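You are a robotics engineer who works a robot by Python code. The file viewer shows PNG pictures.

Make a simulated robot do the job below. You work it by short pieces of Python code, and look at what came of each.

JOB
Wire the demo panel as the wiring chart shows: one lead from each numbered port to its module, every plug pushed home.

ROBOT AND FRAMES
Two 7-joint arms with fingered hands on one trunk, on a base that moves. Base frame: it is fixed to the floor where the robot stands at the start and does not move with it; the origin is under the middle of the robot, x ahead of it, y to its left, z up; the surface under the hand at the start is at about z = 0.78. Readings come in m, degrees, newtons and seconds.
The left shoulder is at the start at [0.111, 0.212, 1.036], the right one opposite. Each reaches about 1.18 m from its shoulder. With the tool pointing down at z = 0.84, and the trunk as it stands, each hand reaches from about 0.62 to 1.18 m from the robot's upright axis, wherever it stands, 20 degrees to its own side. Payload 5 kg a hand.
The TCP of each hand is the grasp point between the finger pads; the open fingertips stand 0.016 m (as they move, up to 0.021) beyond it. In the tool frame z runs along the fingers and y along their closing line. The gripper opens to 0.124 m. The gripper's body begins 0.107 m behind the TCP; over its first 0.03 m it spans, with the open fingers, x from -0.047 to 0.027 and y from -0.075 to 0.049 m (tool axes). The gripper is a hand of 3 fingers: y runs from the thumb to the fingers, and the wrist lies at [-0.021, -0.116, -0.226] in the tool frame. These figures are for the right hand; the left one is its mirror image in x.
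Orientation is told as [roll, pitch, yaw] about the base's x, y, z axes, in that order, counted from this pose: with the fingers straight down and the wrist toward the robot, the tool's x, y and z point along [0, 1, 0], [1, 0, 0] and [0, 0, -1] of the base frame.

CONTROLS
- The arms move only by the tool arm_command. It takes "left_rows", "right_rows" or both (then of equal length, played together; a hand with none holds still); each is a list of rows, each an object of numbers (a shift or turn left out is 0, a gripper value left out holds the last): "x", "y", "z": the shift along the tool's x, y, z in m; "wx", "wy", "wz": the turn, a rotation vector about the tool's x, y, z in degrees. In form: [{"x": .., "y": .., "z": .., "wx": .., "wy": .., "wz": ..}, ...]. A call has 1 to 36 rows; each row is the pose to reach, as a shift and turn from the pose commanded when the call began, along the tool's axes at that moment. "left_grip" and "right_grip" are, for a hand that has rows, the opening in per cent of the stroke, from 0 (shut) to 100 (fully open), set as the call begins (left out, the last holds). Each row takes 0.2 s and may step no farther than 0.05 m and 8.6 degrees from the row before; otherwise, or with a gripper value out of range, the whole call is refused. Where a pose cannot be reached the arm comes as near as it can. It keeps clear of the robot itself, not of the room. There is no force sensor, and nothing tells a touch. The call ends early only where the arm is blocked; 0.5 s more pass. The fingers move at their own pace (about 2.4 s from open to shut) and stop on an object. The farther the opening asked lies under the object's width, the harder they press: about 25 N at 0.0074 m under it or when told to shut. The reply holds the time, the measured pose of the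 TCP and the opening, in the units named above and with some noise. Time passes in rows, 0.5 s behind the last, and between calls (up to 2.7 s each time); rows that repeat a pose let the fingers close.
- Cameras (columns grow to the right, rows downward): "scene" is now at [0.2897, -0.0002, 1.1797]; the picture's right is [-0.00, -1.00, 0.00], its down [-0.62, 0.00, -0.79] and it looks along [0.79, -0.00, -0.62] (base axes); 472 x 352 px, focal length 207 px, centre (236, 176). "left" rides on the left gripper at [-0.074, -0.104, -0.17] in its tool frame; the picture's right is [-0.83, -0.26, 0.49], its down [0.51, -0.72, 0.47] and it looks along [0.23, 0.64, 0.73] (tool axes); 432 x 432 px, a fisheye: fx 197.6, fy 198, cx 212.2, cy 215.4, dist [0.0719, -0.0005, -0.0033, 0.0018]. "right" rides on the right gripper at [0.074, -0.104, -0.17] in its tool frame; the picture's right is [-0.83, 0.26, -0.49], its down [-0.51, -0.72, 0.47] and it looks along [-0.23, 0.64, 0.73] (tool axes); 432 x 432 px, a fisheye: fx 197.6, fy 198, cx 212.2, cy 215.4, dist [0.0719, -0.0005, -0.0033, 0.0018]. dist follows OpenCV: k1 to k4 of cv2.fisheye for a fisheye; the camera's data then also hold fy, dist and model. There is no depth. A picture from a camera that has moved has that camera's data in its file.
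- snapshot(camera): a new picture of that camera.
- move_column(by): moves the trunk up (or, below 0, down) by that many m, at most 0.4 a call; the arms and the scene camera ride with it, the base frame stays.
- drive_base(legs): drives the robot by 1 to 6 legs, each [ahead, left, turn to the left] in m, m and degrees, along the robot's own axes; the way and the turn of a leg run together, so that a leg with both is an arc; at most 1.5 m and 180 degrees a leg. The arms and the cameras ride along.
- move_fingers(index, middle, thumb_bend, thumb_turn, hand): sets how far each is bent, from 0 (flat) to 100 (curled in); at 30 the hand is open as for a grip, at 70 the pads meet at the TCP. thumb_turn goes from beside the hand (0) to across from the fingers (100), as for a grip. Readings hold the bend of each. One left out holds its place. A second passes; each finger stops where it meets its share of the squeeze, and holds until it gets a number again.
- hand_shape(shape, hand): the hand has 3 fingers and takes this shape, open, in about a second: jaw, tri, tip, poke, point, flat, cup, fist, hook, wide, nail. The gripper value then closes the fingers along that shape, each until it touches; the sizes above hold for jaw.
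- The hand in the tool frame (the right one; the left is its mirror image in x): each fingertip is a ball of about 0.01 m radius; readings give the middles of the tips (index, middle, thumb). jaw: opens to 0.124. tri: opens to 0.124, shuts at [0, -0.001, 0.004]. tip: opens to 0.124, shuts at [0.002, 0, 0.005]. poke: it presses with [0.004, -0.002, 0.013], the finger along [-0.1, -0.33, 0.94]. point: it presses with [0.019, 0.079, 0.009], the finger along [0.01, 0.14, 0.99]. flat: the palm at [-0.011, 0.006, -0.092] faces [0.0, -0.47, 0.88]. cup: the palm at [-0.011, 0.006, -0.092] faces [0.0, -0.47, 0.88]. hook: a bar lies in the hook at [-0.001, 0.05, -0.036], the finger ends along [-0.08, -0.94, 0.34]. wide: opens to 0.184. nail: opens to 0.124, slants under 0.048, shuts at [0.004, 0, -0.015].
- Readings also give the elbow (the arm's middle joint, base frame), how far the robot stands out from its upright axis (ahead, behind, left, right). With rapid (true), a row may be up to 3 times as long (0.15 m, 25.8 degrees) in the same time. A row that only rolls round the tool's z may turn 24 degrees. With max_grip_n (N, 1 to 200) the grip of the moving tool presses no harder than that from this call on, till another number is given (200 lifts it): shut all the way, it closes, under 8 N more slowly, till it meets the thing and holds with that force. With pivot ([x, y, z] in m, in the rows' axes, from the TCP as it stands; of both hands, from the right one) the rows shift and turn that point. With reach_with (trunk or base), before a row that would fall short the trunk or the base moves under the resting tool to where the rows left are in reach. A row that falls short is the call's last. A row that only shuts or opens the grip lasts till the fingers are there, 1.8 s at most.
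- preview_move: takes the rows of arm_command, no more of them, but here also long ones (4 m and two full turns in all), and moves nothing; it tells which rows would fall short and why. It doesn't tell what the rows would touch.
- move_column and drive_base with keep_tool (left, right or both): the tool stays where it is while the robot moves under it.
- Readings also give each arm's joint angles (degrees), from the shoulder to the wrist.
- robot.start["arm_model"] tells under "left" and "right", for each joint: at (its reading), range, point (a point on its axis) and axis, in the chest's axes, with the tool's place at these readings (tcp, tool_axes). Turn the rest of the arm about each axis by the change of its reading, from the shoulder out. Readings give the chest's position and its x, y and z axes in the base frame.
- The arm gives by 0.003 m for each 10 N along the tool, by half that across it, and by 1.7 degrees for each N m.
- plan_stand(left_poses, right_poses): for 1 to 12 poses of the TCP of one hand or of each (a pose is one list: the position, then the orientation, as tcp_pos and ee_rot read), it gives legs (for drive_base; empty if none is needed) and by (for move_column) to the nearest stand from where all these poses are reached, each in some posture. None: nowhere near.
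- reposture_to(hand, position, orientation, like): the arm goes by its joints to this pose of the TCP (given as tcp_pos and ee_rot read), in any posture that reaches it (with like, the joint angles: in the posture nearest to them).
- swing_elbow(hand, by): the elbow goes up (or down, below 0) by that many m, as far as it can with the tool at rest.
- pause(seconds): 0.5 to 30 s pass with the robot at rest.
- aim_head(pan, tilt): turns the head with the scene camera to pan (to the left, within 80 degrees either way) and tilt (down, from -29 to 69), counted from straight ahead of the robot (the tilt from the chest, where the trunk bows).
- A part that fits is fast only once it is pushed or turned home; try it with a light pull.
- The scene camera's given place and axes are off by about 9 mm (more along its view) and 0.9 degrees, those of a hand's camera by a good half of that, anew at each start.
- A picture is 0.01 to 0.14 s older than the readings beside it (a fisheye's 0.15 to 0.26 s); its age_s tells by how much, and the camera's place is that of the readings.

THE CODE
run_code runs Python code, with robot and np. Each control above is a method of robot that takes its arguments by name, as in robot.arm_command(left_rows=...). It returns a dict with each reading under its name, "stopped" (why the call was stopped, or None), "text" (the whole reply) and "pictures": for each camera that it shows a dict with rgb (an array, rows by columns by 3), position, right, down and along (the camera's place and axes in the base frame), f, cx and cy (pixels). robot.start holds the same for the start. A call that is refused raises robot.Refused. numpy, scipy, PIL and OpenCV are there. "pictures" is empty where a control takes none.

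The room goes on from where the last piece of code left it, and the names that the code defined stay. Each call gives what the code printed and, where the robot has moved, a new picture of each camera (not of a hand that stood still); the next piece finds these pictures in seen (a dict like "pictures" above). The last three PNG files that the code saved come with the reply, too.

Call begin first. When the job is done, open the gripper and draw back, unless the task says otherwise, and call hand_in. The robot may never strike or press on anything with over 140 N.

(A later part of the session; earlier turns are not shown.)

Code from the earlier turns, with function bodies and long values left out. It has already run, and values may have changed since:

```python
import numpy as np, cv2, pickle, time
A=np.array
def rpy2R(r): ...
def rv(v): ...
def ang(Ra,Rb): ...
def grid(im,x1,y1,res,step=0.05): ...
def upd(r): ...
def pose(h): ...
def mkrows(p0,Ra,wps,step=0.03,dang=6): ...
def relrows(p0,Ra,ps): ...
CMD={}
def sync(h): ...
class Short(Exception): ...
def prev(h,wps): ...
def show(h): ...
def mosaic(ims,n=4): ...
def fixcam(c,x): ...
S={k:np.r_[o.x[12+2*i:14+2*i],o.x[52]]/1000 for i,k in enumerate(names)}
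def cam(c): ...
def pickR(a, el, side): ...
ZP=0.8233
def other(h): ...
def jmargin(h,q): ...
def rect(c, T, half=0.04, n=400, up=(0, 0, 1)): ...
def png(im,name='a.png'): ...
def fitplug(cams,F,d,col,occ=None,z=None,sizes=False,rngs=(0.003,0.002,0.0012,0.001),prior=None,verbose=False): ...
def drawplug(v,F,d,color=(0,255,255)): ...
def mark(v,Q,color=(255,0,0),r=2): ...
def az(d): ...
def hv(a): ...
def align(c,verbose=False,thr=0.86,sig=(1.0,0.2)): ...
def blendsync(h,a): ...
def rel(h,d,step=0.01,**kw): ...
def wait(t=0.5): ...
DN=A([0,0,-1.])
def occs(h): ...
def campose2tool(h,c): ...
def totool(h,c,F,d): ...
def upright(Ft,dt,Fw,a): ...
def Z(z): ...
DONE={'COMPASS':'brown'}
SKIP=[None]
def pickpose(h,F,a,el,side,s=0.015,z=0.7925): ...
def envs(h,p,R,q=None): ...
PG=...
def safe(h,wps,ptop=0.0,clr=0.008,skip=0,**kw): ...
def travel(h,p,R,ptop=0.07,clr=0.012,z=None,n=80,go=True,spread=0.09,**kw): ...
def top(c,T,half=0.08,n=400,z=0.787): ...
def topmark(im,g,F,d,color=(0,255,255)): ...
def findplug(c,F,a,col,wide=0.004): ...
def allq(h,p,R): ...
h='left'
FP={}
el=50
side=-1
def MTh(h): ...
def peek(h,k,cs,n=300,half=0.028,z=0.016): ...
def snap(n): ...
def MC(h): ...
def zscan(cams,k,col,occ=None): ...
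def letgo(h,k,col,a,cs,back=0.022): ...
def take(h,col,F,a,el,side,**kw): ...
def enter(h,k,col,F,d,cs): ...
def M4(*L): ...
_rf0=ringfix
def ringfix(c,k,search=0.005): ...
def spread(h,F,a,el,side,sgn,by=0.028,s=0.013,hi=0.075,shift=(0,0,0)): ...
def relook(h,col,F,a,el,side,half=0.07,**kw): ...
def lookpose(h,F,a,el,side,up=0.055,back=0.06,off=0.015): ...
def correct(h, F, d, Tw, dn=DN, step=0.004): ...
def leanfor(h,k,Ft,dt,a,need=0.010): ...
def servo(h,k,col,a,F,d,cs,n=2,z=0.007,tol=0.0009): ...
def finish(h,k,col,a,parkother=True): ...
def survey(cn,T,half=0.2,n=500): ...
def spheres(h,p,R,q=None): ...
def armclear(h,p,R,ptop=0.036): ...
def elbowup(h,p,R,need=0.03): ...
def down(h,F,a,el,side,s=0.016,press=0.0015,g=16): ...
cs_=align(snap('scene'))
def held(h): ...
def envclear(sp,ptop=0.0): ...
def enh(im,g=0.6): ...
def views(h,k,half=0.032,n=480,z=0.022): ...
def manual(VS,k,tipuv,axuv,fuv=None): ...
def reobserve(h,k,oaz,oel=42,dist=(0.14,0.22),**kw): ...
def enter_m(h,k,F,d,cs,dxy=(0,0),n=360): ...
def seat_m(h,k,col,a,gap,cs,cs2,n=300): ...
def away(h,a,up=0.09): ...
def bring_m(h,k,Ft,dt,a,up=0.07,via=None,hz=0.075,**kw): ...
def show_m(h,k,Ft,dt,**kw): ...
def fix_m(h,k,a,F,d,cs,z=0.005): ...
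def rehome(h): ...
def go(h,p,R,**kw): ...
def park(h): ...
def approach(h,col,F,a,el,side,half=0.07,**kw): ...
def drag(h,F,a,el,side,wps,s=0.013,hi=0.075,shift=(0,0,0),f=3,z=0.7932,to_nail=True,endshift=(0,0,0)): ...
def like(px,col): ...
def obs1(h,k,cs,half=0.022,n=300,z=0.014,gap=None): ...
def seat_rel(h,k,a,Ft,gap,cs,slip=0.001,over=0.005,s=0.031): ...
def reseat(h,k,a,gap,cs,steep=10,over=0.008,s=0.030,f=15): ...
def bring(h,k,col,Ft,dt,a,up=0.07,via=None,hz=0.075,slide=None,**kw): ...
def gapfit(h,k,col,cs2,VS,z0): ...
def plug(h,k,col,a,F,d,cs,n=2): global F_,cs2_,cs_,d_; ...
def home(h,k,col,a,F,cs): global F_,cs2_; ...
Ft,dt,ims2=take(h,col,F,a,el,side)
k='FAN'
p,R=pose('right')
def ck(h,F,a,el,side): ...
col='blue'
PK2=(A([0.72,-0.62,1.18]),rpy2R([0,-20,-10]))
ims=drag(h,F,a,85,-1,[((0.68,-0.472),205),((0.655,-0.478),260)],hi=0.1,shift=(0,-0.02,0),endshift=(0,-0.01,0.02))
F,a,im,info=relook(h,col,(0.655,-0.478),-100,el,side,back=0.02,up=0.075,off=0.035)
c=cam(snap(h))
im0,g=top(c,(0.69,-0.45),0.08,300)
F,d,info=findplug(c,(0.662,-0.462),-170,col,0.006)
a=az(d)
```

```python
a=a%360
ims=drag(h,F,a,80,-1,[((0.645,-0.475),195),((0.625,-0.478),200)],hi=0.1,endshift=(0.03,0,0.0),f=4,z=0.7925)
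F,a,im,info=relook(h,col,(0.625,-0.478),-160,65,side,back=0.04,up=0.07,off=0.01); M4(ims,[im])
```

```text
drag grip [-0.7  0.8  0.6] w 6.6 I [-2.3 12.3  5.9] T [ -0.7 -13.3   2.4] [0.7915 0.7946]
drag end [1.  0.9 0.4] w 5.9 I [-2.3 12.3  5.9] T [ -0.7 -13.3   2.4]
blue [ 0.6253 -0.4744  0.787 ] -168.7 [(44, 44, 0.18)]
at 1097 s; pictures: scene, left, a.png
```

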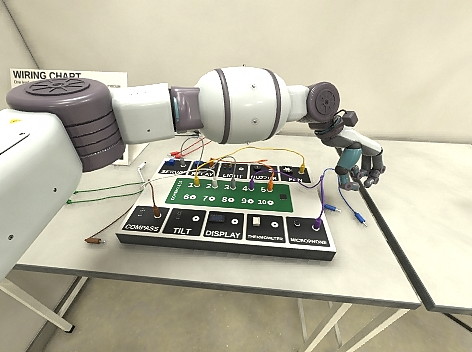

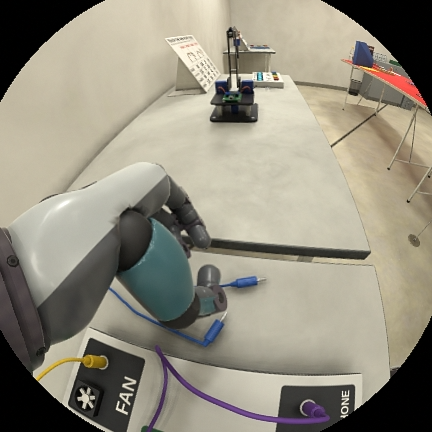

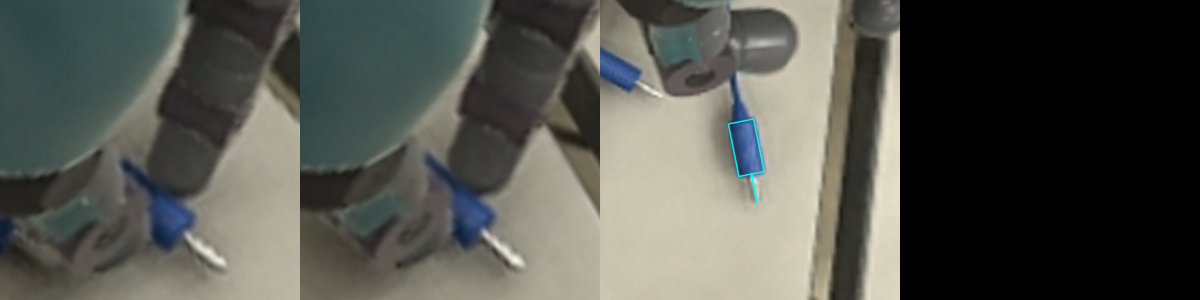

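```python
Ft,dt,ims=take(h,col,F,a,52,side)
k='10'; a=-50
Ft,dt,F,d,cs,VS=bring(h,k,col,Ft,dt,a,up=0.13,via=[(A([0.64,-0.36,0.97]),None)],hz=0.08,oaz=-100,oel=45); M4(ims,VS)
```

```text
elbow 1.066 -> 1.110 (clear was 0.021) None
down [1.8 0.3 0.1] w 19.4 I [ -5.5  20.3 -14.4] T [ -3.1 -20.5 -16.2] [0.7917 0.7916] elbow z 1.0045
shut [ 1.8  0.2 -0. ] w 6.4 I [ -6.3  12.2 -15.5] T [ -2.3 -15.3 -17. ] [0.793  0.7917]
lift w 6.0 I [ -6.3  12.2 -15.5] T [ -2.7 -14.8 -16.7]
inhand [-13.1  -2.4  -1.8] [-0.783 -0.117  0.611] ang 52.3 s 15.6 [(24, 24, 0.18)]
home clearance {'table': 40, 'wall': 414, 'panel': -2, 'chart': 238, 'posts': 7, 'toy': 523} q [ 142.   42. -118.  117.   -0.   16.   22.]
observer az -113 el 36 d 0.186
F [-0.8  3.2 22.6] tip [-3.2  4.8  8.9] d [-0.173  0.116 -0.978] [(23, 23, 0.13), (28, 30, 0.32)] [(41, (0.9, 0.4, 0.0)), (29, (0.98, 0.2, 0.0))]
at 1123 s; pictures: scene, right, left, a.png
```

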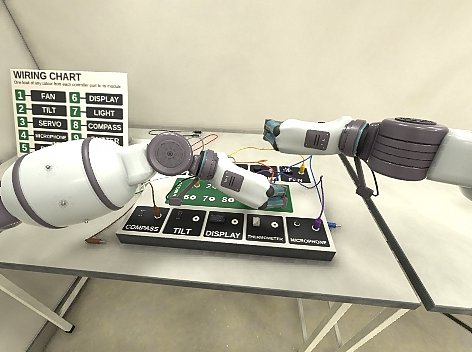

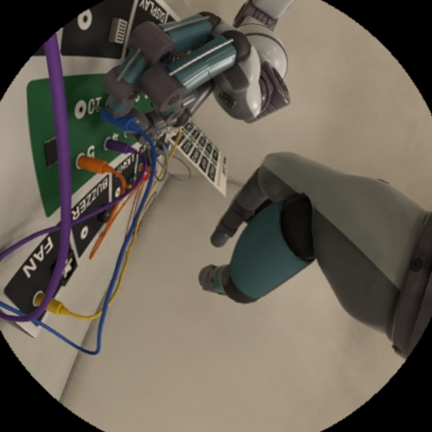

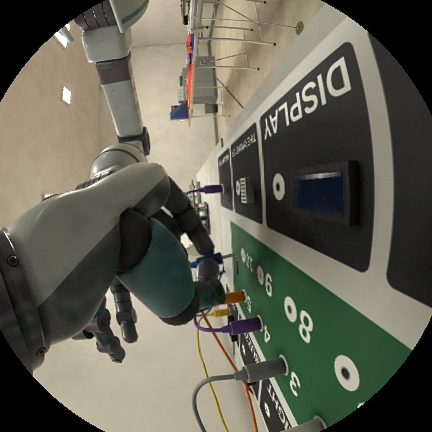

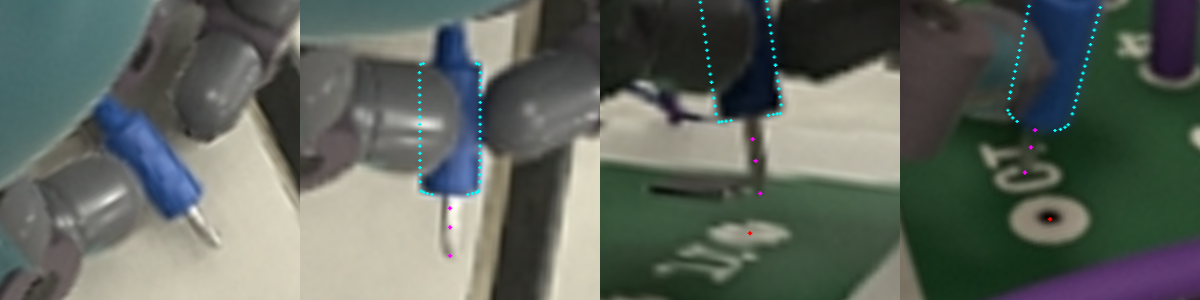

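```python
lib42=r'''
def leanfor(h,k,Ft,dt,a,need=0.010):
    for t in range(0,16):
        p,R=upright(Ft,dt,S[k]+Z(0.006),a); Q=rv(np.cross(Z(1),hv(a))*t); e=envclear(spheres(h,S[k]+Q@(p-S[k]),Q@R)[17:])
        c=min(e[x].min() for x in('panel','posts','table','chart'))
        if c>=need: return t,Q@DN
    raise Short('no room for the camera %.3f'%c)
def plug(h,k,col,a,F,d,cs,n=2):
    global cs_,cs2_,F_,d_
    F,d,cs,VS=servo(h,k,col,a,F,d,cs,n=n,z=0.005); cs_=cs; F_,d_=F,d
    T=F+d*0.014; dxy=S[k]-T; dxy[2]=0; dh=A([d[0],d[1],0]); ln=np.linalg.norm(dh)
    if np.linalg.norm(dxy)>0.002: M4(VS); raise Short('not centred')
    rel(h,dxy*0.7-Z(T[2]-ZP-0.0015),step=0.003)
    if ln>0.075:
        rel(h,-Z(0.0035),step=0.0015); rel(h,dh*(1-0.03/ln)*0.028-Z(0.0015),step=0.0015)
    else: rel(h,-Z(0.005),step=0.0015)
    cs2,VS2=peek(h,k,cs); F,d=gapfit(h,k,col,cs2,VS2,(0.0105,0.012,0.014)); cs2_=cs2; F_,d_=F,d
    if F[2]-ZP>0.0128 or np.linalg.norm(d[:2])>0.14: M4(VS,VS2); raise Short('pin may have missed')
    home(h,k,col,a,F,cs)
'''
open('lib42.py','w').write(lib42); exec(lib42)
plug(h,k,col,a,F,d,cs)
```

```text
in-hand 69.5 lean 10
F [ 1.9 -2.7 19.1] tip [ 0.5 -0.8  5.3] d [-0.102  0.134 -0.986] [(22, 22, 0.24), (28, 29, 0.34)] [(42, (0.9, 0.6, -0.2)), (24, (0.97, 0.0, 0.0))]
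in-hand 69.2 lean 9
F [ 1.7 -1.  18.5] tip [0.1 1.  4.8] d [-0.11   0.143 -0.984] [(23, 23, 0.19), (25, 28, 0.32)] [(34, (0.89, 0.6, -0.2)), (26, (0.97, 0.0, 0.0))]
gap [ 0.1 -1.2 11.2] [ 0.    0.05 -1.  ] 20.6 [24, 28]
gap [ 0.  -0.8  8.5] [ 0.04  0.05 -1.  ] 16.3 [17, 28]
regrip w 2.8 I [ -5.5   9.2 -15. ] T [ -2.3 -12.6 -16.7] [ 0.0053 -0.0046  0.0173]
pushed [-1.4 -0.3  7.8] w 0.2 I [ -6.3   9.2 -14.8] T [ -0.9 -12.5 -16.1] [-1.6 -1.  31.2]
final gap [0.5, 1.0]
at 1143 s; pictures: scene, left, a.png
```

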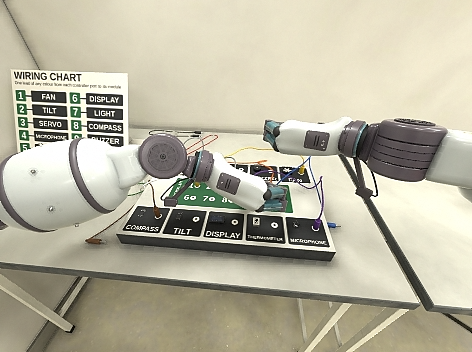

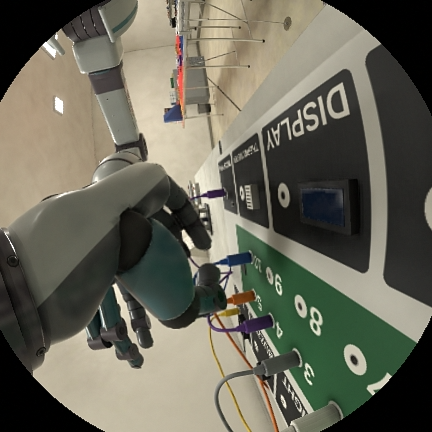

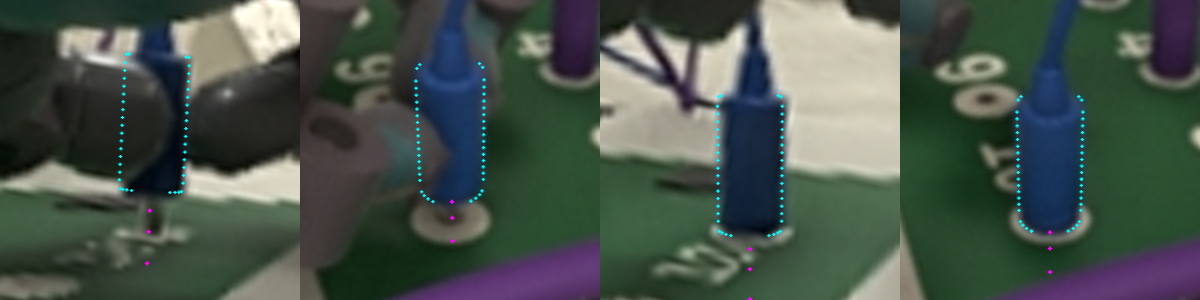

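```python
lib43=r'''
def away(h,a,up=0.09):
    rel(h,A([-0.025,0.008,0.022]),step=0.008); rel(h,A([-0.02,0.005,0.02]),step=0.01); rel(h,Z(up-0.02),step=0.015)
'''
open('lib43.py','w').write(lib43); exec(lib43)
finish(h,k,col,a,parkother=False)
p,R=pose('right'); safe('right',[(p+A([0,-0.05,0.08]),R)]); go('right',*PK2)
go(h,A([0.68,-0.42,0.96]),pickR(-140,80,-1)); png(survey('left',(0.68,-0.38),0.16,450))
```

```text
at 1157 s; pictures: scene, right, left, a.png
```

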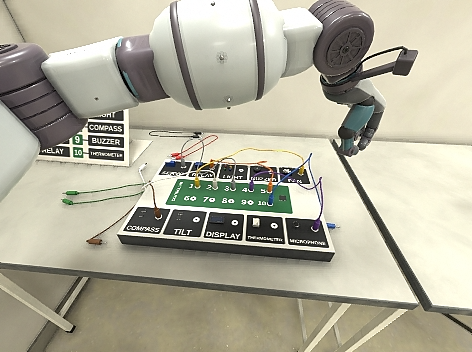

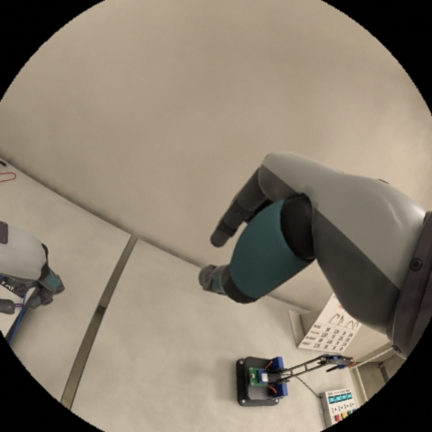

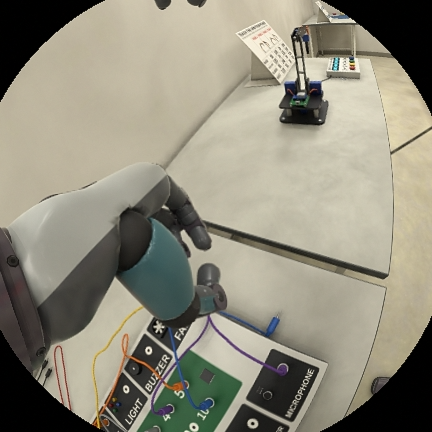

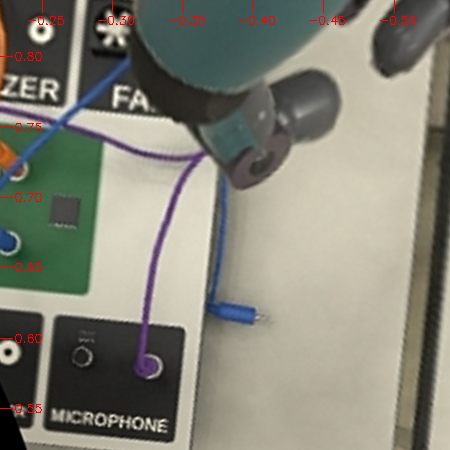

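```python
go(h,A([0.66,-0.44,0.93]),pickR(-97,105,-1)); wait(0.7); c=cam(snap(h)); im0,g=top(c,(0.62,-0.40),0.06,300)
F,d,info=findplug(c,(0.616,-0.402),-97,col); a=az(d); print(F,a,info); topmark(im0,g,F,d); png(im0); show(h)
assert info[0][0]>30
ims=drag(h,F,a,110,-1,[((0.622,-0.485),-100)],s=0.010,hi=0.11,shift=(0,-0.03,0),f=4,z=0.7928,endshift=(0,0,0.01))
travel(h,A([0.66,-0.46,0.92]),pickR(-100,65,-1),ptop=0.04)
F,a,im,info=relook(h,col,(0.622,-0.485),-100,65,side,back=0.0,up=0.08,off=0.055); M4([im0],ims,[im])
```

```text
[ 0.6142 -0.4017  0.787 ] -100.30575904468948 [(44, 44, 0.17)]
left [0.6598, -0.4409, 0.9285] [15.0, 0.1, -6.9] w 0.0179 q [142.5, -5.9, -93.1, 92.1, 67.7, -98.0, 84.0] elb [0.5617, -0.0227, 1.183] chest [0.0882, -0.1501, 1.0735]
drag grip [ 0.4 -0.5  0.8] w 1.7 I [-2.4 11.   5.4] T [  0.  -13.    2.1] [0.7918 0.7957]
drag end [1.4 1.  1.2] w 0.8 I [-2.8  9.8  5.4] T [  1.3 -12.9   3.7]
blue [ 0.6243 -0.4821  0.787 ] -104.0 [(44, 44, 0.18)]
at 1185 s; pictures: scene, left, a.png
```

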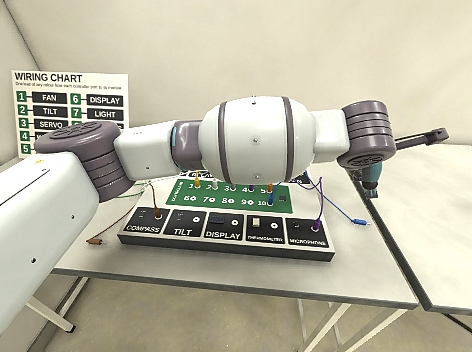

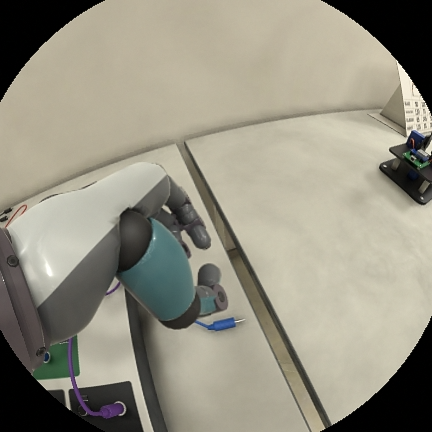

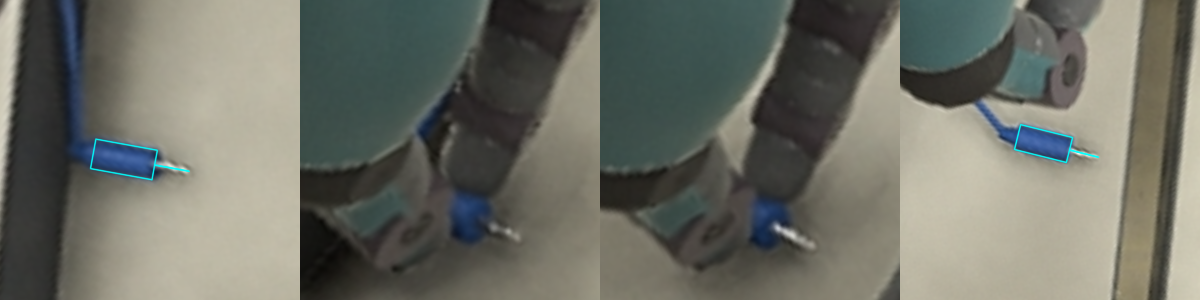

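```python
ck(h,F[:2],a,53,-1)
Ft,dt,ims=take(h,col,F,a,53,side)
k='THERMOMETER'; a=-40
Ft,dt,F,d,cs,VS=bring(h,k,col,Ft,dt,a,up=0.13,via=[(A([0.57,-0.33,0.96]),None)],hz=0.08,oaz=-80,oel=48); M4(ims,VS)
```

```text
[ 0.6243 -0.4821] -104.0005752794076 53 -1 [(33, 9, 'posts', [110, 14, -86, 111, 36, -60, 103]), (33, 9, 'posts', [113, 14, -90, 111, 37, -57, 106])]
elbow 1.004 -> 1.132 (clear was -0.022) None
down [-0.2  0.7  0.7] w 19.0 I [ -5.1  19.5 -14.2] T [ -2.8 -20.7 -17. ] [0.7918 0.7929] elbow z 1.0326
shut [-0.2  0.7  1.1] w 5.2 I [ -6.9  11.1 -14.1] T [ -3.8 -14.7 -17.3] [0.7933 0.7941]
lift w 5.2 I [ -6.9  11.1 -14.1] T [ -3.8 -14.7 -17.3]
inhand [-13.8  -2.3  -1.7] [-0.793 -0.087  0.603] ang 52.9 s 15.2 [(25, 25, 0.24)]
home clearance {'table': 41, 'wall': 489, 'panel': 0, 'chart': 321, 'posts': -6, 'toy': 517} q [ 140.   45. -116.  132.   20.   -6.    2.]
observer az -83 el 53 d 0.215
F [ 1.3  0.4 22.8] tip [2.  0.6 8.8] d [ 0.051  0.015 -0.999] [(18, 18, 0.24), (24, 26, 0.28)] [(24, (0.94, 0.0, 0.0)), (14, (0.91, 0.4, 0.2))]
at 1212 s; pictures: scene, right, left, a.png
```

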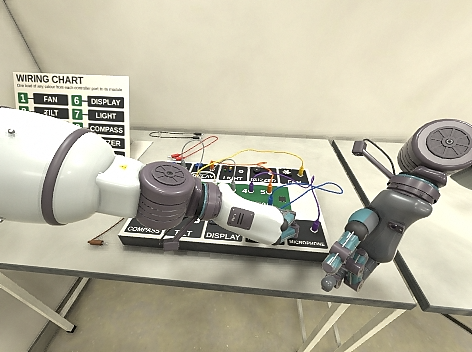

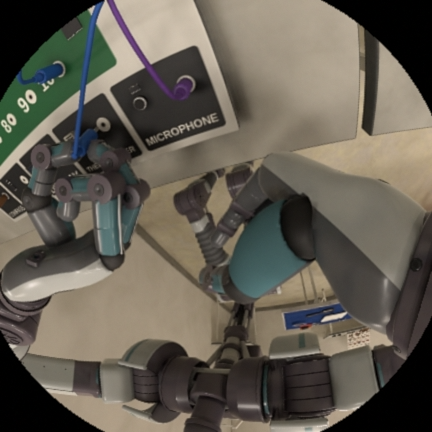

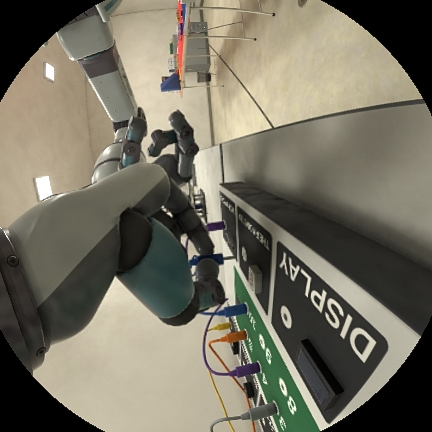

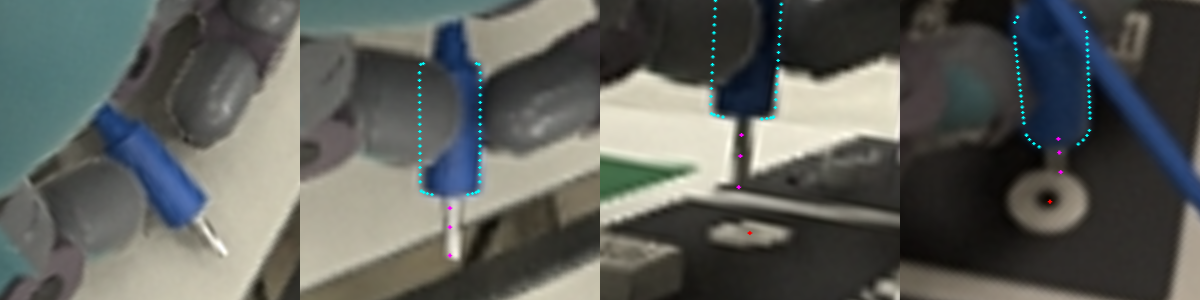

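```python
plug(h,k,col,a,F,d,cs)
```

```text
in-hand 57.2 lean 0
F [-0.3  0.1 19.1] tip [-0.3 -0.1  5.1] d [ 0.003 -0.02  -1.   ] [(19, 19, 0.2), (26, 29, 0.32)] [(23, (0.94, 0.2, -0.2)), (12, (0.88, 0.4, 0.2))]
gap [ 0.4  0.6 11.6] [-0.01  0.01 -1.  ] 19.3 [18, 30]
gap [0.3 1.  9.1] [ 0.  0. -1.] 19.8 [19, 30]
regrip w 4.1 I [ -6.6   8.4 -16.4] T [ -2.6 -13.5 -17.4] [ 0.0048 -0.0047  0.0178]
pushed [ 0.1 -0.5  6.8] w 3.4 I [ -6.9   8.8 -16.3] T [ -1.2 -12.5 -18.4] [-1.4  0.4 31.2]
final gap [1.3, 2.3]
at 1230 s; pictures: scene, left, a.png
```

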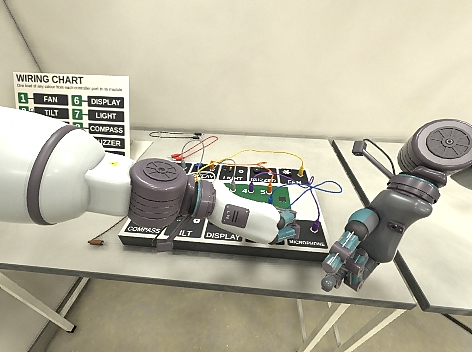

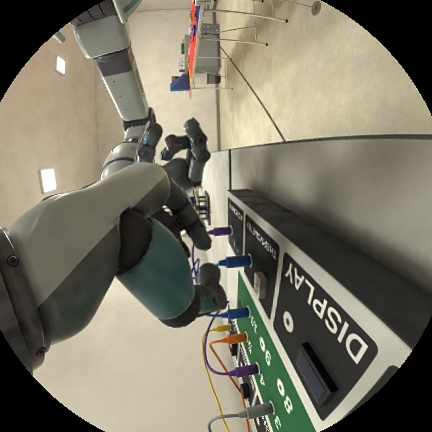

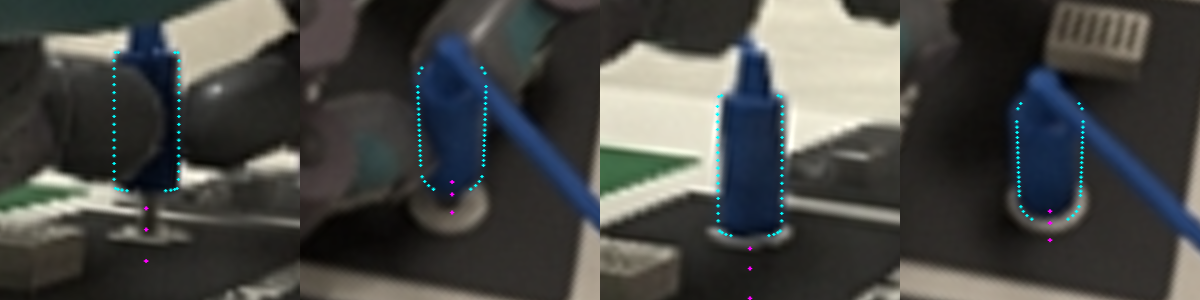

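```python
finish(h,k,col,a,parkother=False)
p,R=pose('right'); safe('right',[(p+A([0.03,-0.03,0.14]),R)]); park('right')
col='red'
go(h,A([0.93,0.06,0.96]),rpy2R([-5,-10,-20])); wait(0.7); c=cam(snap(h)); im,g=top(c,(0.98,-0.03),0.18,540)
for cc in('red','black'):
  for i,(x,y,a_) in enumerate(PG[cc]):
    F,d,info=findplug(c,(x,y),a_,cc); print(cc,F,round(az(d),1),info); topmark(im,g,F,d); FP[cc,i]=(F,az(d))
png(grid(im,*g))
for F,a,e_ in [((0.929,0.056),147,90),((0.929,0.056),155,100),((0.96,-0.12),190,90),((0.96,-0.21),235,80)]: ck(h,F,a,e_,-1)
```

```text
red [0.9433 0.0809 0.787 ] 142.2 [(23, 23, 0.18)]
red [0.9251 0.0611 0.787 ] 137.8 [(24, 24, 0.27)]
black [ 1.1263 -0.0036  0.787 ] -99.2 [(36, 36, 0.16)]
black [1.0913 0.     0.787 ] -95.4 [(41, 41, 0.14)]
(0.929, 0.056) 147 90 -1 []
(0.929, 0.056) 155 100 -1 [(30, -22, 'chart', [123, 27, -90, 43, 127, -85, -106]), (24, -22, 'chart', [116, 26, -70, 43, 110, -90, -102])]
(0.96, -0.12) 190 90 -1 [(40, 69, 'chart', [125, 17, -94, 44, 123, -64, -62]), (39, 62, 'chart', [117, 16, -73, 44, 104, -71, -58])]
(0.96, -0.21) 235 80 -1 [(39, 79, 'panel', [131, 19, -106, 63, 105, -40, 9]), (42, 61, 'posts', [115, 19, -76, 63, 79, -56, 9])]
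at 1245 s; pictures: scene, right, left, a.png
```

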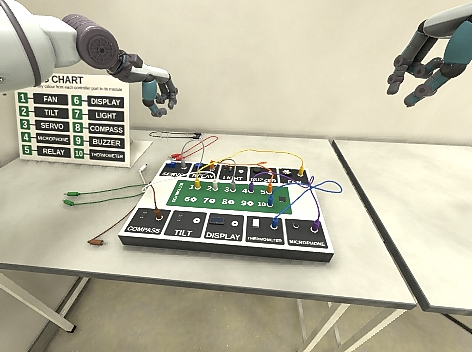

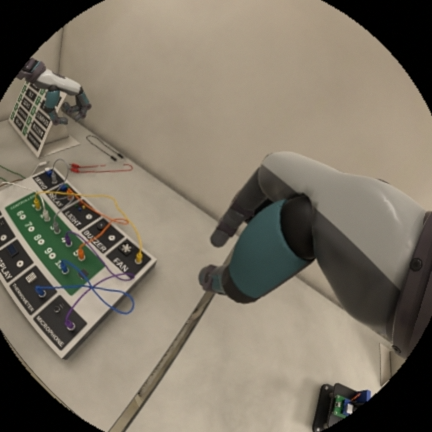

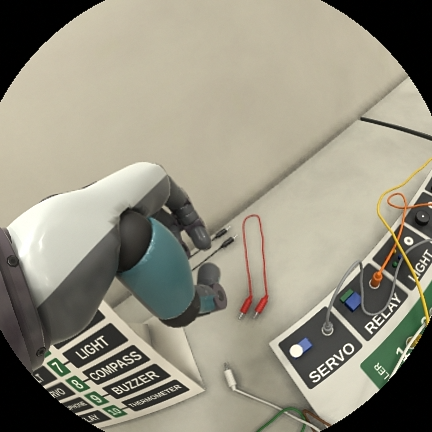

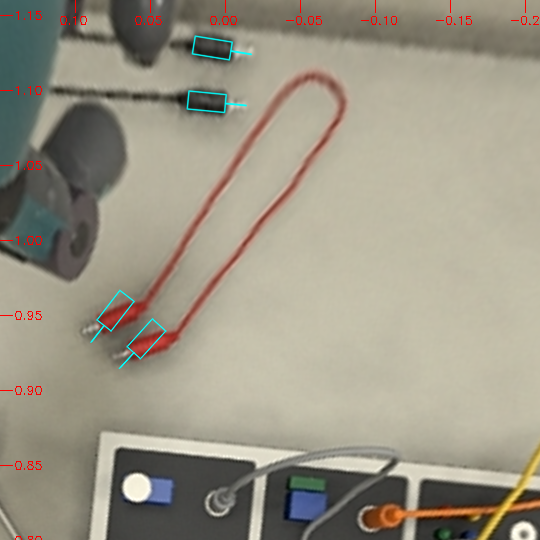

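```python
F1,d1,info=findplug(c,(0.943,0.083),117,col); print(F1,az(d1),info)
F,d,info=findplug(c,(0.927,0.063),115,col); a=az(d); print(F,a,info); assert info[0][0]>34
R=pickR(a,90,1); travel(h,F+Z(0.12),R)
Fs=F-R[:,1]*0.003
ims=drag(h,Fs,a,90,1,[((0.94,0.0),135),((0.947,-0.10),165)],hi=0.09,f=4,z=0.7925,to_nail=False,shift=(0,-0.02,0))
go(h,A([0.96,-0.10,0.90]),pickR(170,90,-1),ptop=0.04); wait(0.6); c=cam(snap(h)); im,g=top(c,(0.97,-0.05),0.12,300)
F,d,info=findplug(c,(0.947,-0.10),165,col,0.006); a=az(d)%360; print(F,a,info); topmark(im,g,F,d); M4(ims,[im])
```

```text
[0.9436 0.0838 0.787 ] 113.05295490668448 [(44, 44, 0.17)]
[0.9262 0.0637 0.787 ] 107.64563613626872 [(44, 44, 0.19)]
drag grip [1.2 0.1 0.7] w 7.2 I [-3.4 11.8  5.4] T [ -0.4 -11.8   2.3] [0.7918 0.7949]
drag end [-0.6  0.3  2.9] w 5.9 I [-3.4 11.8  5.4] T [-1.4 -9.5  3.1]
[ 0.9481 -0.0958  0.787 ] 155.79556811415463 [(44, 44, 0.2)]
at 1272 s; pictures: scene, left, a.png
```

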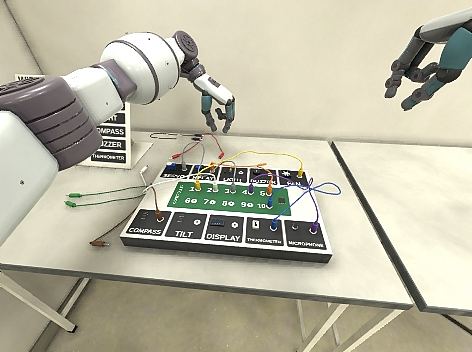

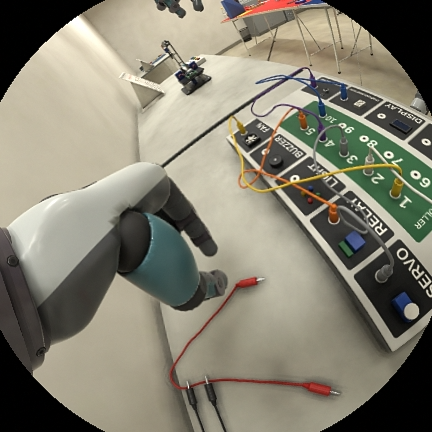

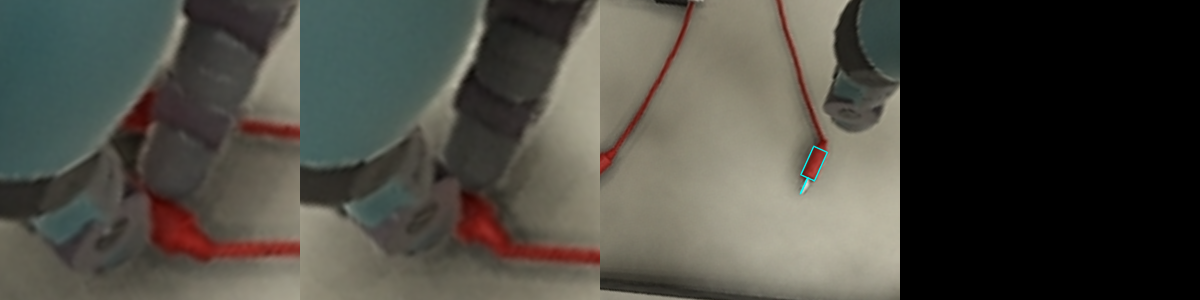

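```python
ims=drag(h,F,a,90,-1,[((0.943,-0.17),195),((0.95,-0.26),255)],hi=0.08,f=4,z=0.7925)
travel(h,A([0.97,-0.22,0.90]),pickR(-108,60,-1),ptop=0.04)
F,a,im,info=relook(h,col,(0.95,-0.26),-110,el,side)
M4(ims,[im]); assert info[0][0]>36 and -135<a<-60
Ft,dt,ims2=take(h,col,F,a,el,side); M4([ims[1],im],ims2)
```

```text
resync left (array([-1.2768,  0.0057, 33.8   ]), np.float64(1.6))
drag grip [-2.1  0.9 24.8] w 0.4 I [-4.1  6.2  5.4] T [-0.2 -9.8  3. ] [0.8159 0.8183]
drag end [-0.6 -0.3 22.9] w 0.4 I [-4.1  6.2  5.4] T [-0.5 -9.8  4.1]
resync left (array([-1.1996,  0.4582, 22.3   ]), np.float64(0.64))
red [ 0.95  -0.26   0.787] -110.0 [(0, 0, None)]
Traceback (most recent call last):
  File "code126", line 5, in <module>
    M4(ims,[im]); assert info[0][0]>36 and -135<a<-60
                         ^^^^^^^^^^^^^^^^^^^^^^^^^^^^
AssertionError
at 1295 s; pictures: scene, left, a.png
```

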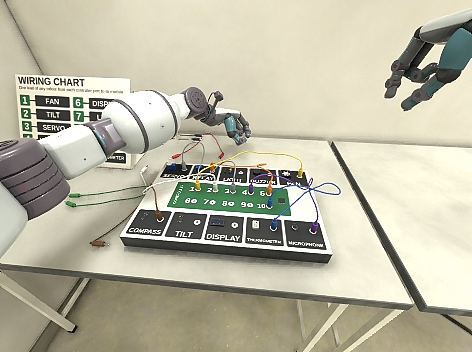

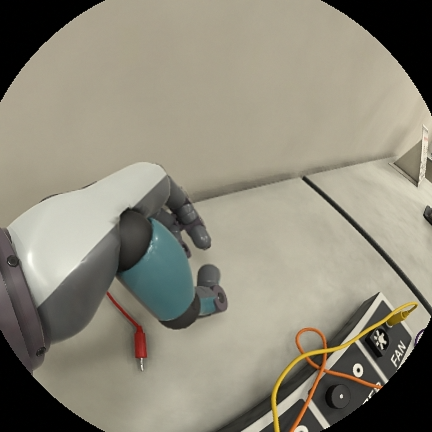

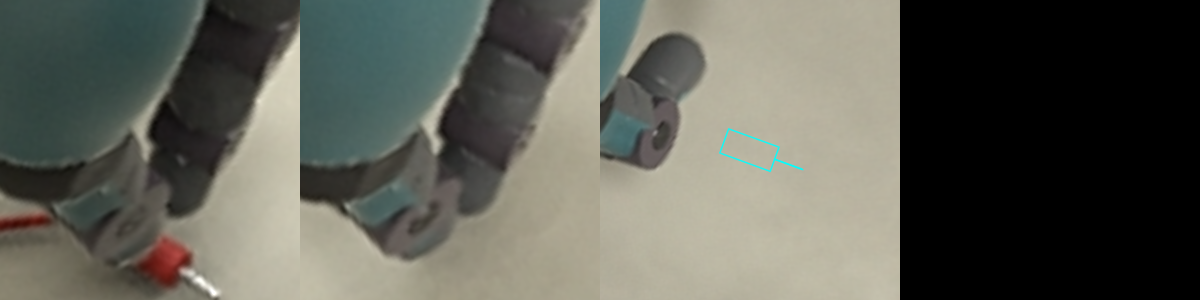

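```python
lib44=r'''
def path(h,wps,step=0.03,dang=6,grip=None,a=0.3,strict=True,hold=0,**kw):
    blendsync(h,a)
    ps=mkrows(*CMD[h],wps,step,dang); ps+= [ps[-1]]*hold
    while ps:
        ch=[]
        for q in ps[:36]:
            if ch and ang(CMD[h][1],q[1])>170: break
            ch.append(q)
        ps=ps[len(ch):]
        k={h+'_rows':relrows(*CMD[h],ch)}; k.update(kw)
        if grip is not None: k[h+'_grip']=float(grip); grip=None
        r=upd(robot.arm_command(**k)); CMD[h]=ch[-1]
        bad=[l for l in r['text'].split('\n') if 'short' in l]
        if r['stopped'] or bad:
            print('STOPPED',r['stopped'],bad); sync(h)
            if strict: raise Short(str(r['stopped']))
            return r
    return r
'''
open('lib44.py','w').write(lib44); exec(lib44)
F=A([0.9481,-0.0958,0.787])
for a_,e_ in((156,90),(170,90),(156,105),(170,105)):
    R=pickR(a_,e_,-1); p=np.r_[F[:2],0.7925]-hv(156)*0.013-R@MTh(h); print(a_,e_,prev(h,[(p+Z(0.08),R),(p,R)])['text'].split('\n')[0][:260])
```

```text
156 90 left hand would fall short: row 4, 5, 6 (row 4: the arm is stretched; short by 0.007 m and 7.0 degrees; the last pose is in reach with the trunk moved by -0.05 m; with reach_with the robot looks for a place from which the rows are in reach)
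170 90 every row is in reach
156 105 every row is in reach
170 105 every row is in reach
at 1295 s; pictures: scene
```

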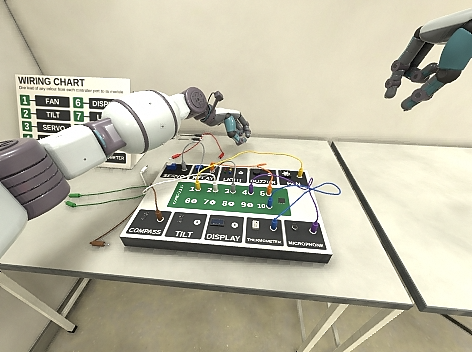

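```python
rel(h,Z(0.04),step=0.02); travel(h,A([0.955,-0.10,0.89]),pickR(160,105,-1),ptop=0.04)
ims=drag(h,F,158,105,-1,[((0.943,-0.17),195),((0.95,-0.26),255)],hi=0.08,f=4,z=0.7925)
travel(h,A([0.97,-0.22,0.90]),pickR(-108,60,-1),ptop=0.04)
F,a,im,info=relook(h,col,(0.95,-0.26),-110,el,side)
M4(ims,[im]); assert info[0][0]>36 and -135<a<-60
Ft,dt,ims2=take(h,col,F,a,el,side); M4([ims[1],im],ims2)
```

```text
drag grip [ 1.3 -0.2  1. ] w 3.3 I [-3.5 12.3  5.3] T [  0.4 -11.6   3.2] [0.7916 0.7946]
drag end [ 1.2 -1.7  1.5] w 5.5 I [-3.1 10.5  5. ] T [ -0.3 -11.6   3.9]
red [ 0.9483 -0.2599  0.787 ] -114.7 [(44, 44, 0.19)]
elbow 0.949 -> 1.037 (clear was -0.008) None
elbow 1.037 -> 1.071 (clear was 0.029) None
down [ 1.5  0.4 -0.1] w 20.4 I [ -5.3  19.8 -15.4] T [ -2.7 -21.1 -15.7] [0.7923 0.7908] elbow z 1.0466
shut [-0.1  0.1 -0.6] w 5.1 I [ -5.7   9.9 -13.6] T [ -3.  -15.  -16.8] [0.7907 0.7914]
lift w 5.1 I [ -5.7   9.9 -13.6] T [ -3.  -15.  -16.8]
inhand [-11.3  -1.5  -1.9] [-0.761 -0.083  0.644] ang 49.9 s 13.8 [(19, 19, 0.16)]
at 1338 s; pictures: scene, left, a.png
```

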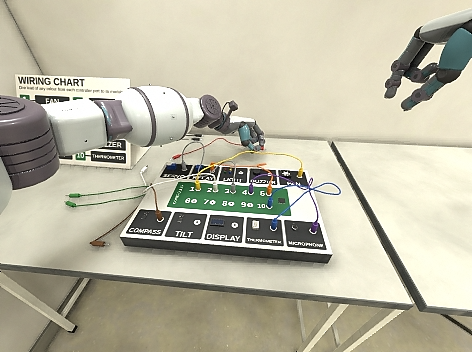

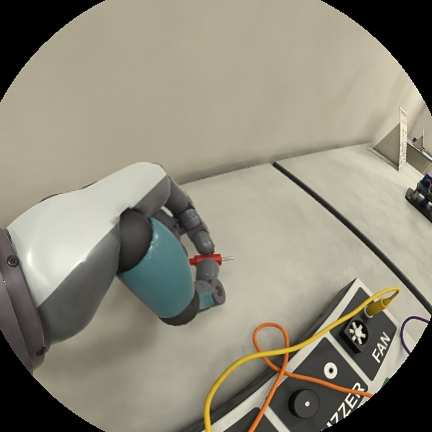

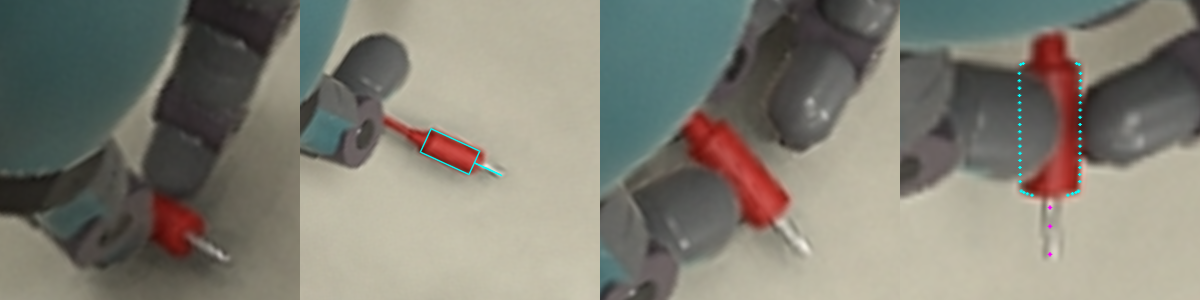

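```python
k='BUZZER'; a=-55
Ft,dt,F,d,cs,VS=bring(h,k,col,Ft,dt,a,up=0.11,via=[(A([0.88,-0.24,0.96]),None)],hz=0.09,oaz=-108,oel=45); png(mosaic([v['rgb'] for v in VS],2))
```

```text
home clearance {'table': 40, 'wall': 273, 'panel': -1, 'chart': 159, 'posts': -1, 'toy': 506} q [ 137.   30. -115.   90.   -3.   37.   24.]
elbow 0.978 -> 1.022 (clear was 0.017) None
observer az -107 el 47 d 0.170
F [ 1.5  1.7 22.5] tip [1.2 2.5 8.6] d [-0.022  0.056 -0.998] [(18, 18, 0.28), (28, 30, 0.27)] [(30, (0.4, -5.0, 2.2)), (17, (0.98, -0.2, 0.0))]
at 1364 s; pictures: scene, right, left, a.png
```

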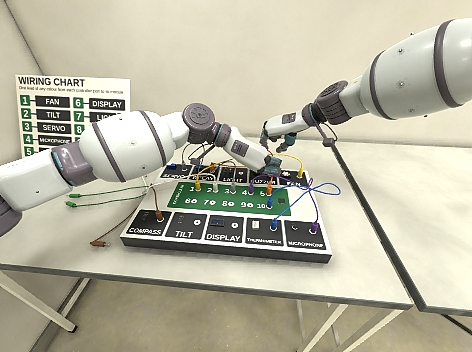

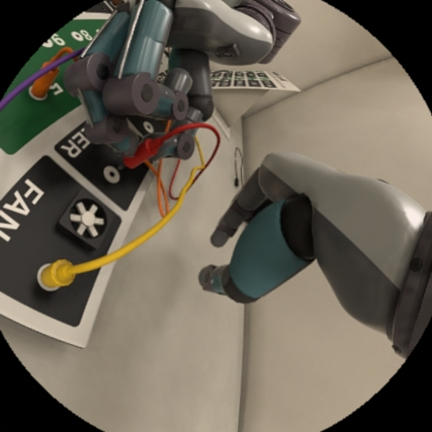

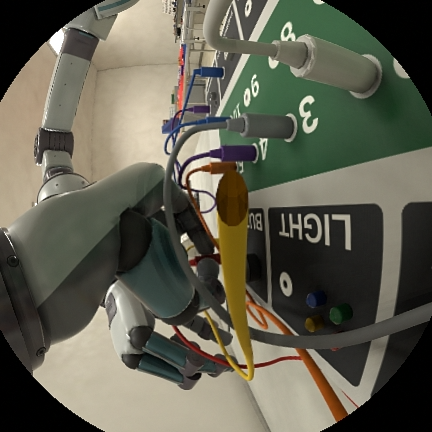

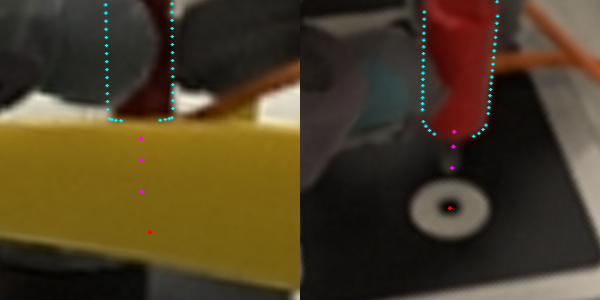

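```python
lib45=r'''
LAST={}
def acam(n):
    c=cam(snap(n)); ca=align(c)
    if ca['al'][0]>=10: LAST[n]=(ca['al'][2],c['position'].copy()); return ca
    if n in LAST and np.linalg.norm(LAST[n][1]-c['position'])<0.06: c=fixcam(c,LAST[n][0]); c['al']=(-1,None,None); return c
    return ca
def ringfix(c,k,search=0.005):
    d=_rf0(c,k,search); d['rf']=tuple(float(x) for x in d['rf'])
    if d['rf'][0]<(0.88 if c.get('al',[0])[0]>=10 else 0.8): d['position']=c['position']
    return d
def measure(h,k,col,Ft,dt,n=300):
    wait(0.6); cs=[ringfix(acam(x),k) for x in(h,other(h))]
    pt,Rt=campose2tool(h,cs[0]); d0=Rt@dt; F0=pt+Rt@Ft; oc=occs(h); oc[:,:3]+=pt-pose(h)[0]
    F,d,info=fitplug(cs,F0,d0,col,occ=oc,prior=lambda F,d:np.r_[(d-d0)/0.04,(F-F0)/0.002])
    print('F',((F-S[k])*1000).round(1),'tip',((F+d*0.014-S[k])*1000).round(1),'d',d.round(2),[i[0] for i in info],[(c.get('al',[0])[0],c.get('rf')[0]) for c in cs])
    VS=[rect(c,S[k]+Z(0.016),0.028,n) for c in cs]
    for v in VS: drawplug(v,F,d); mark(v,S[k],r=1.5)
    return F,d,cs,VS
def peek(h,k,cs,n=300,half=0.028,z=0.016):
    wait(0.5); c1=cam(snap(other(h))); c1.update({kk:cs[1][kk] for kk in('position','right','down','along')}); out=[acam(h),c1]
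    return out,[rect(c,S[k]+Z(z),half,n) for c in out]
'''
open('lib45.py','w').write(lib45); exec(lib45)
Ft,dt=totool(h,cs[0],F,d); F,d,cs,VS=measure(h,k,col,Ft,dt)
plug(h,k,col,a,F,d,cs)
```

```text
F [ 1.5  1.8 22.3] tip [1.2 2.5 8.4] d [-0.02  0.05 -1.  ] [19, 28] [(30, 0.4), (17, 0.98)]
in-hand 58.5 lean 0
F [-0.   0.3 19.7] tip [-0.2  0.2  5.7] d [-0.01 -0.01 -1.  ] [17, 30] [(28, 0.62), (15, 0.96)]
gap [ 0.6 -0.7 11.2] [-0.    0.04 -1.  ] 17.0 [15, 26]
gap [ 0.6 -0.9  7.2] [ 0.02  0.03 -1.  ] 19.9 [14, 31]
regrip w 1.7 I [ -7.5   7.5 -14.2] T [ -1.5 -12.5 -17.8] [ 0.004  -0.0055  0.0171]
pushed [-0.1 -1.  10.5] w 0.4 I [ -7.7   8.4 -15.4] T [ -1.5 -12.5 -17.8] [-1.6 -0.1 32.9]
final gap [1.0, 1.0]
at 1395 s; pictures: scene, left, a.png
```

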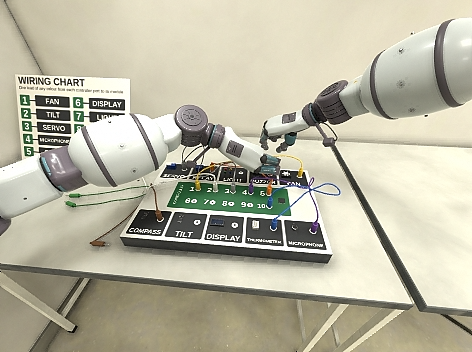

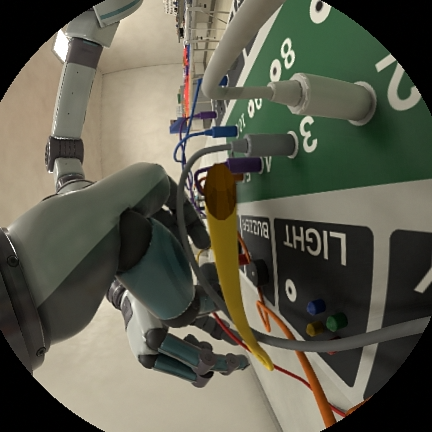

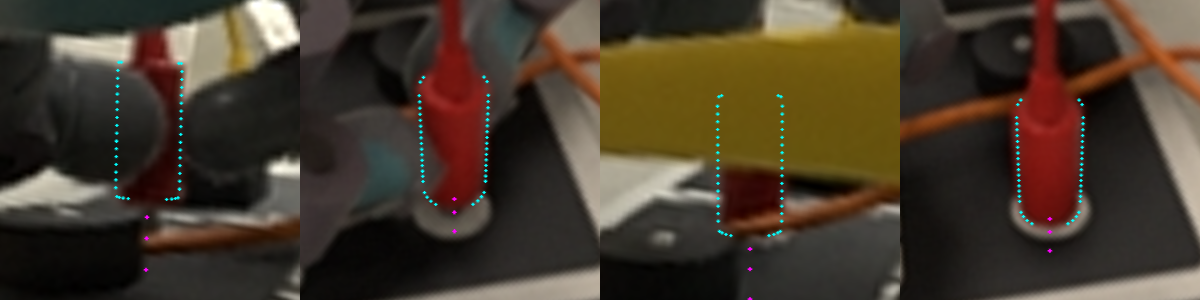

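```python
DONE[k]=col; SKIP[0]=None
rel(h,A([-0.005,0.005,0.022]),step=0.008); rel(h,A([-0.025,0.005,0.025]),step=0.008); wait(0.5)
i1=rect(snap('scene'),A([0.77,-0.14,0.88]),0.2,450)['rgb']
rel(h,A([-0.005,0,0.04]),step=0.01); wait(0.5)
i2=rect(snap('scene'),A([0.77,-0.14,0.88]),0.2,450)['rgb']; png(mosaic([i1,i2],2))
```

```text
at 1400 s; pictures: scene, left, a.png
```

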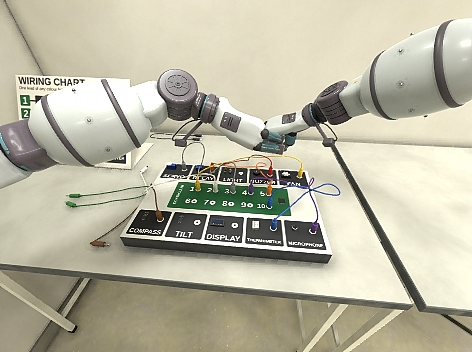

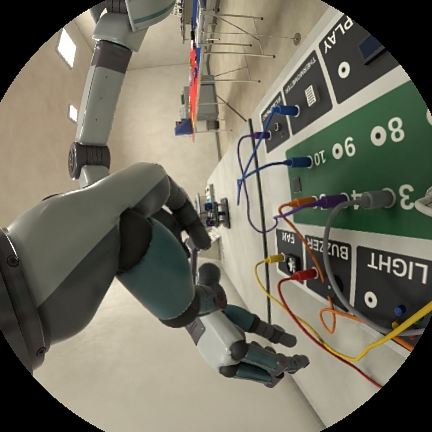

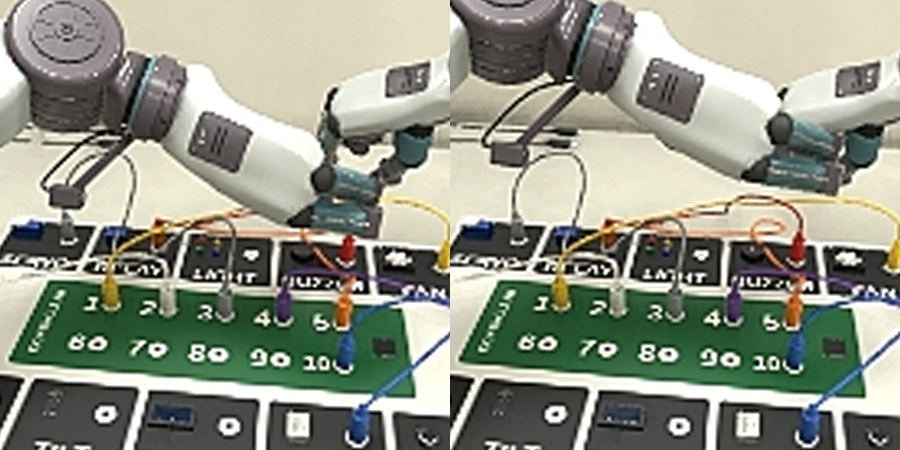

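```python
p,R=pose('right'); safe('right',[(p+A([-0.01,-0.07,0.1]),R)]); park('right'); pickle.dump(DONE,open('done.pkl','wb'))
go(h,A([0.93,0.06,0.96]),rpy2R([-5,-10,-20])); png(survey('left',(0.97,-0.05),0.19,500))
```

```text
at 1413 s; pictures: scene, right, left, a.png
```

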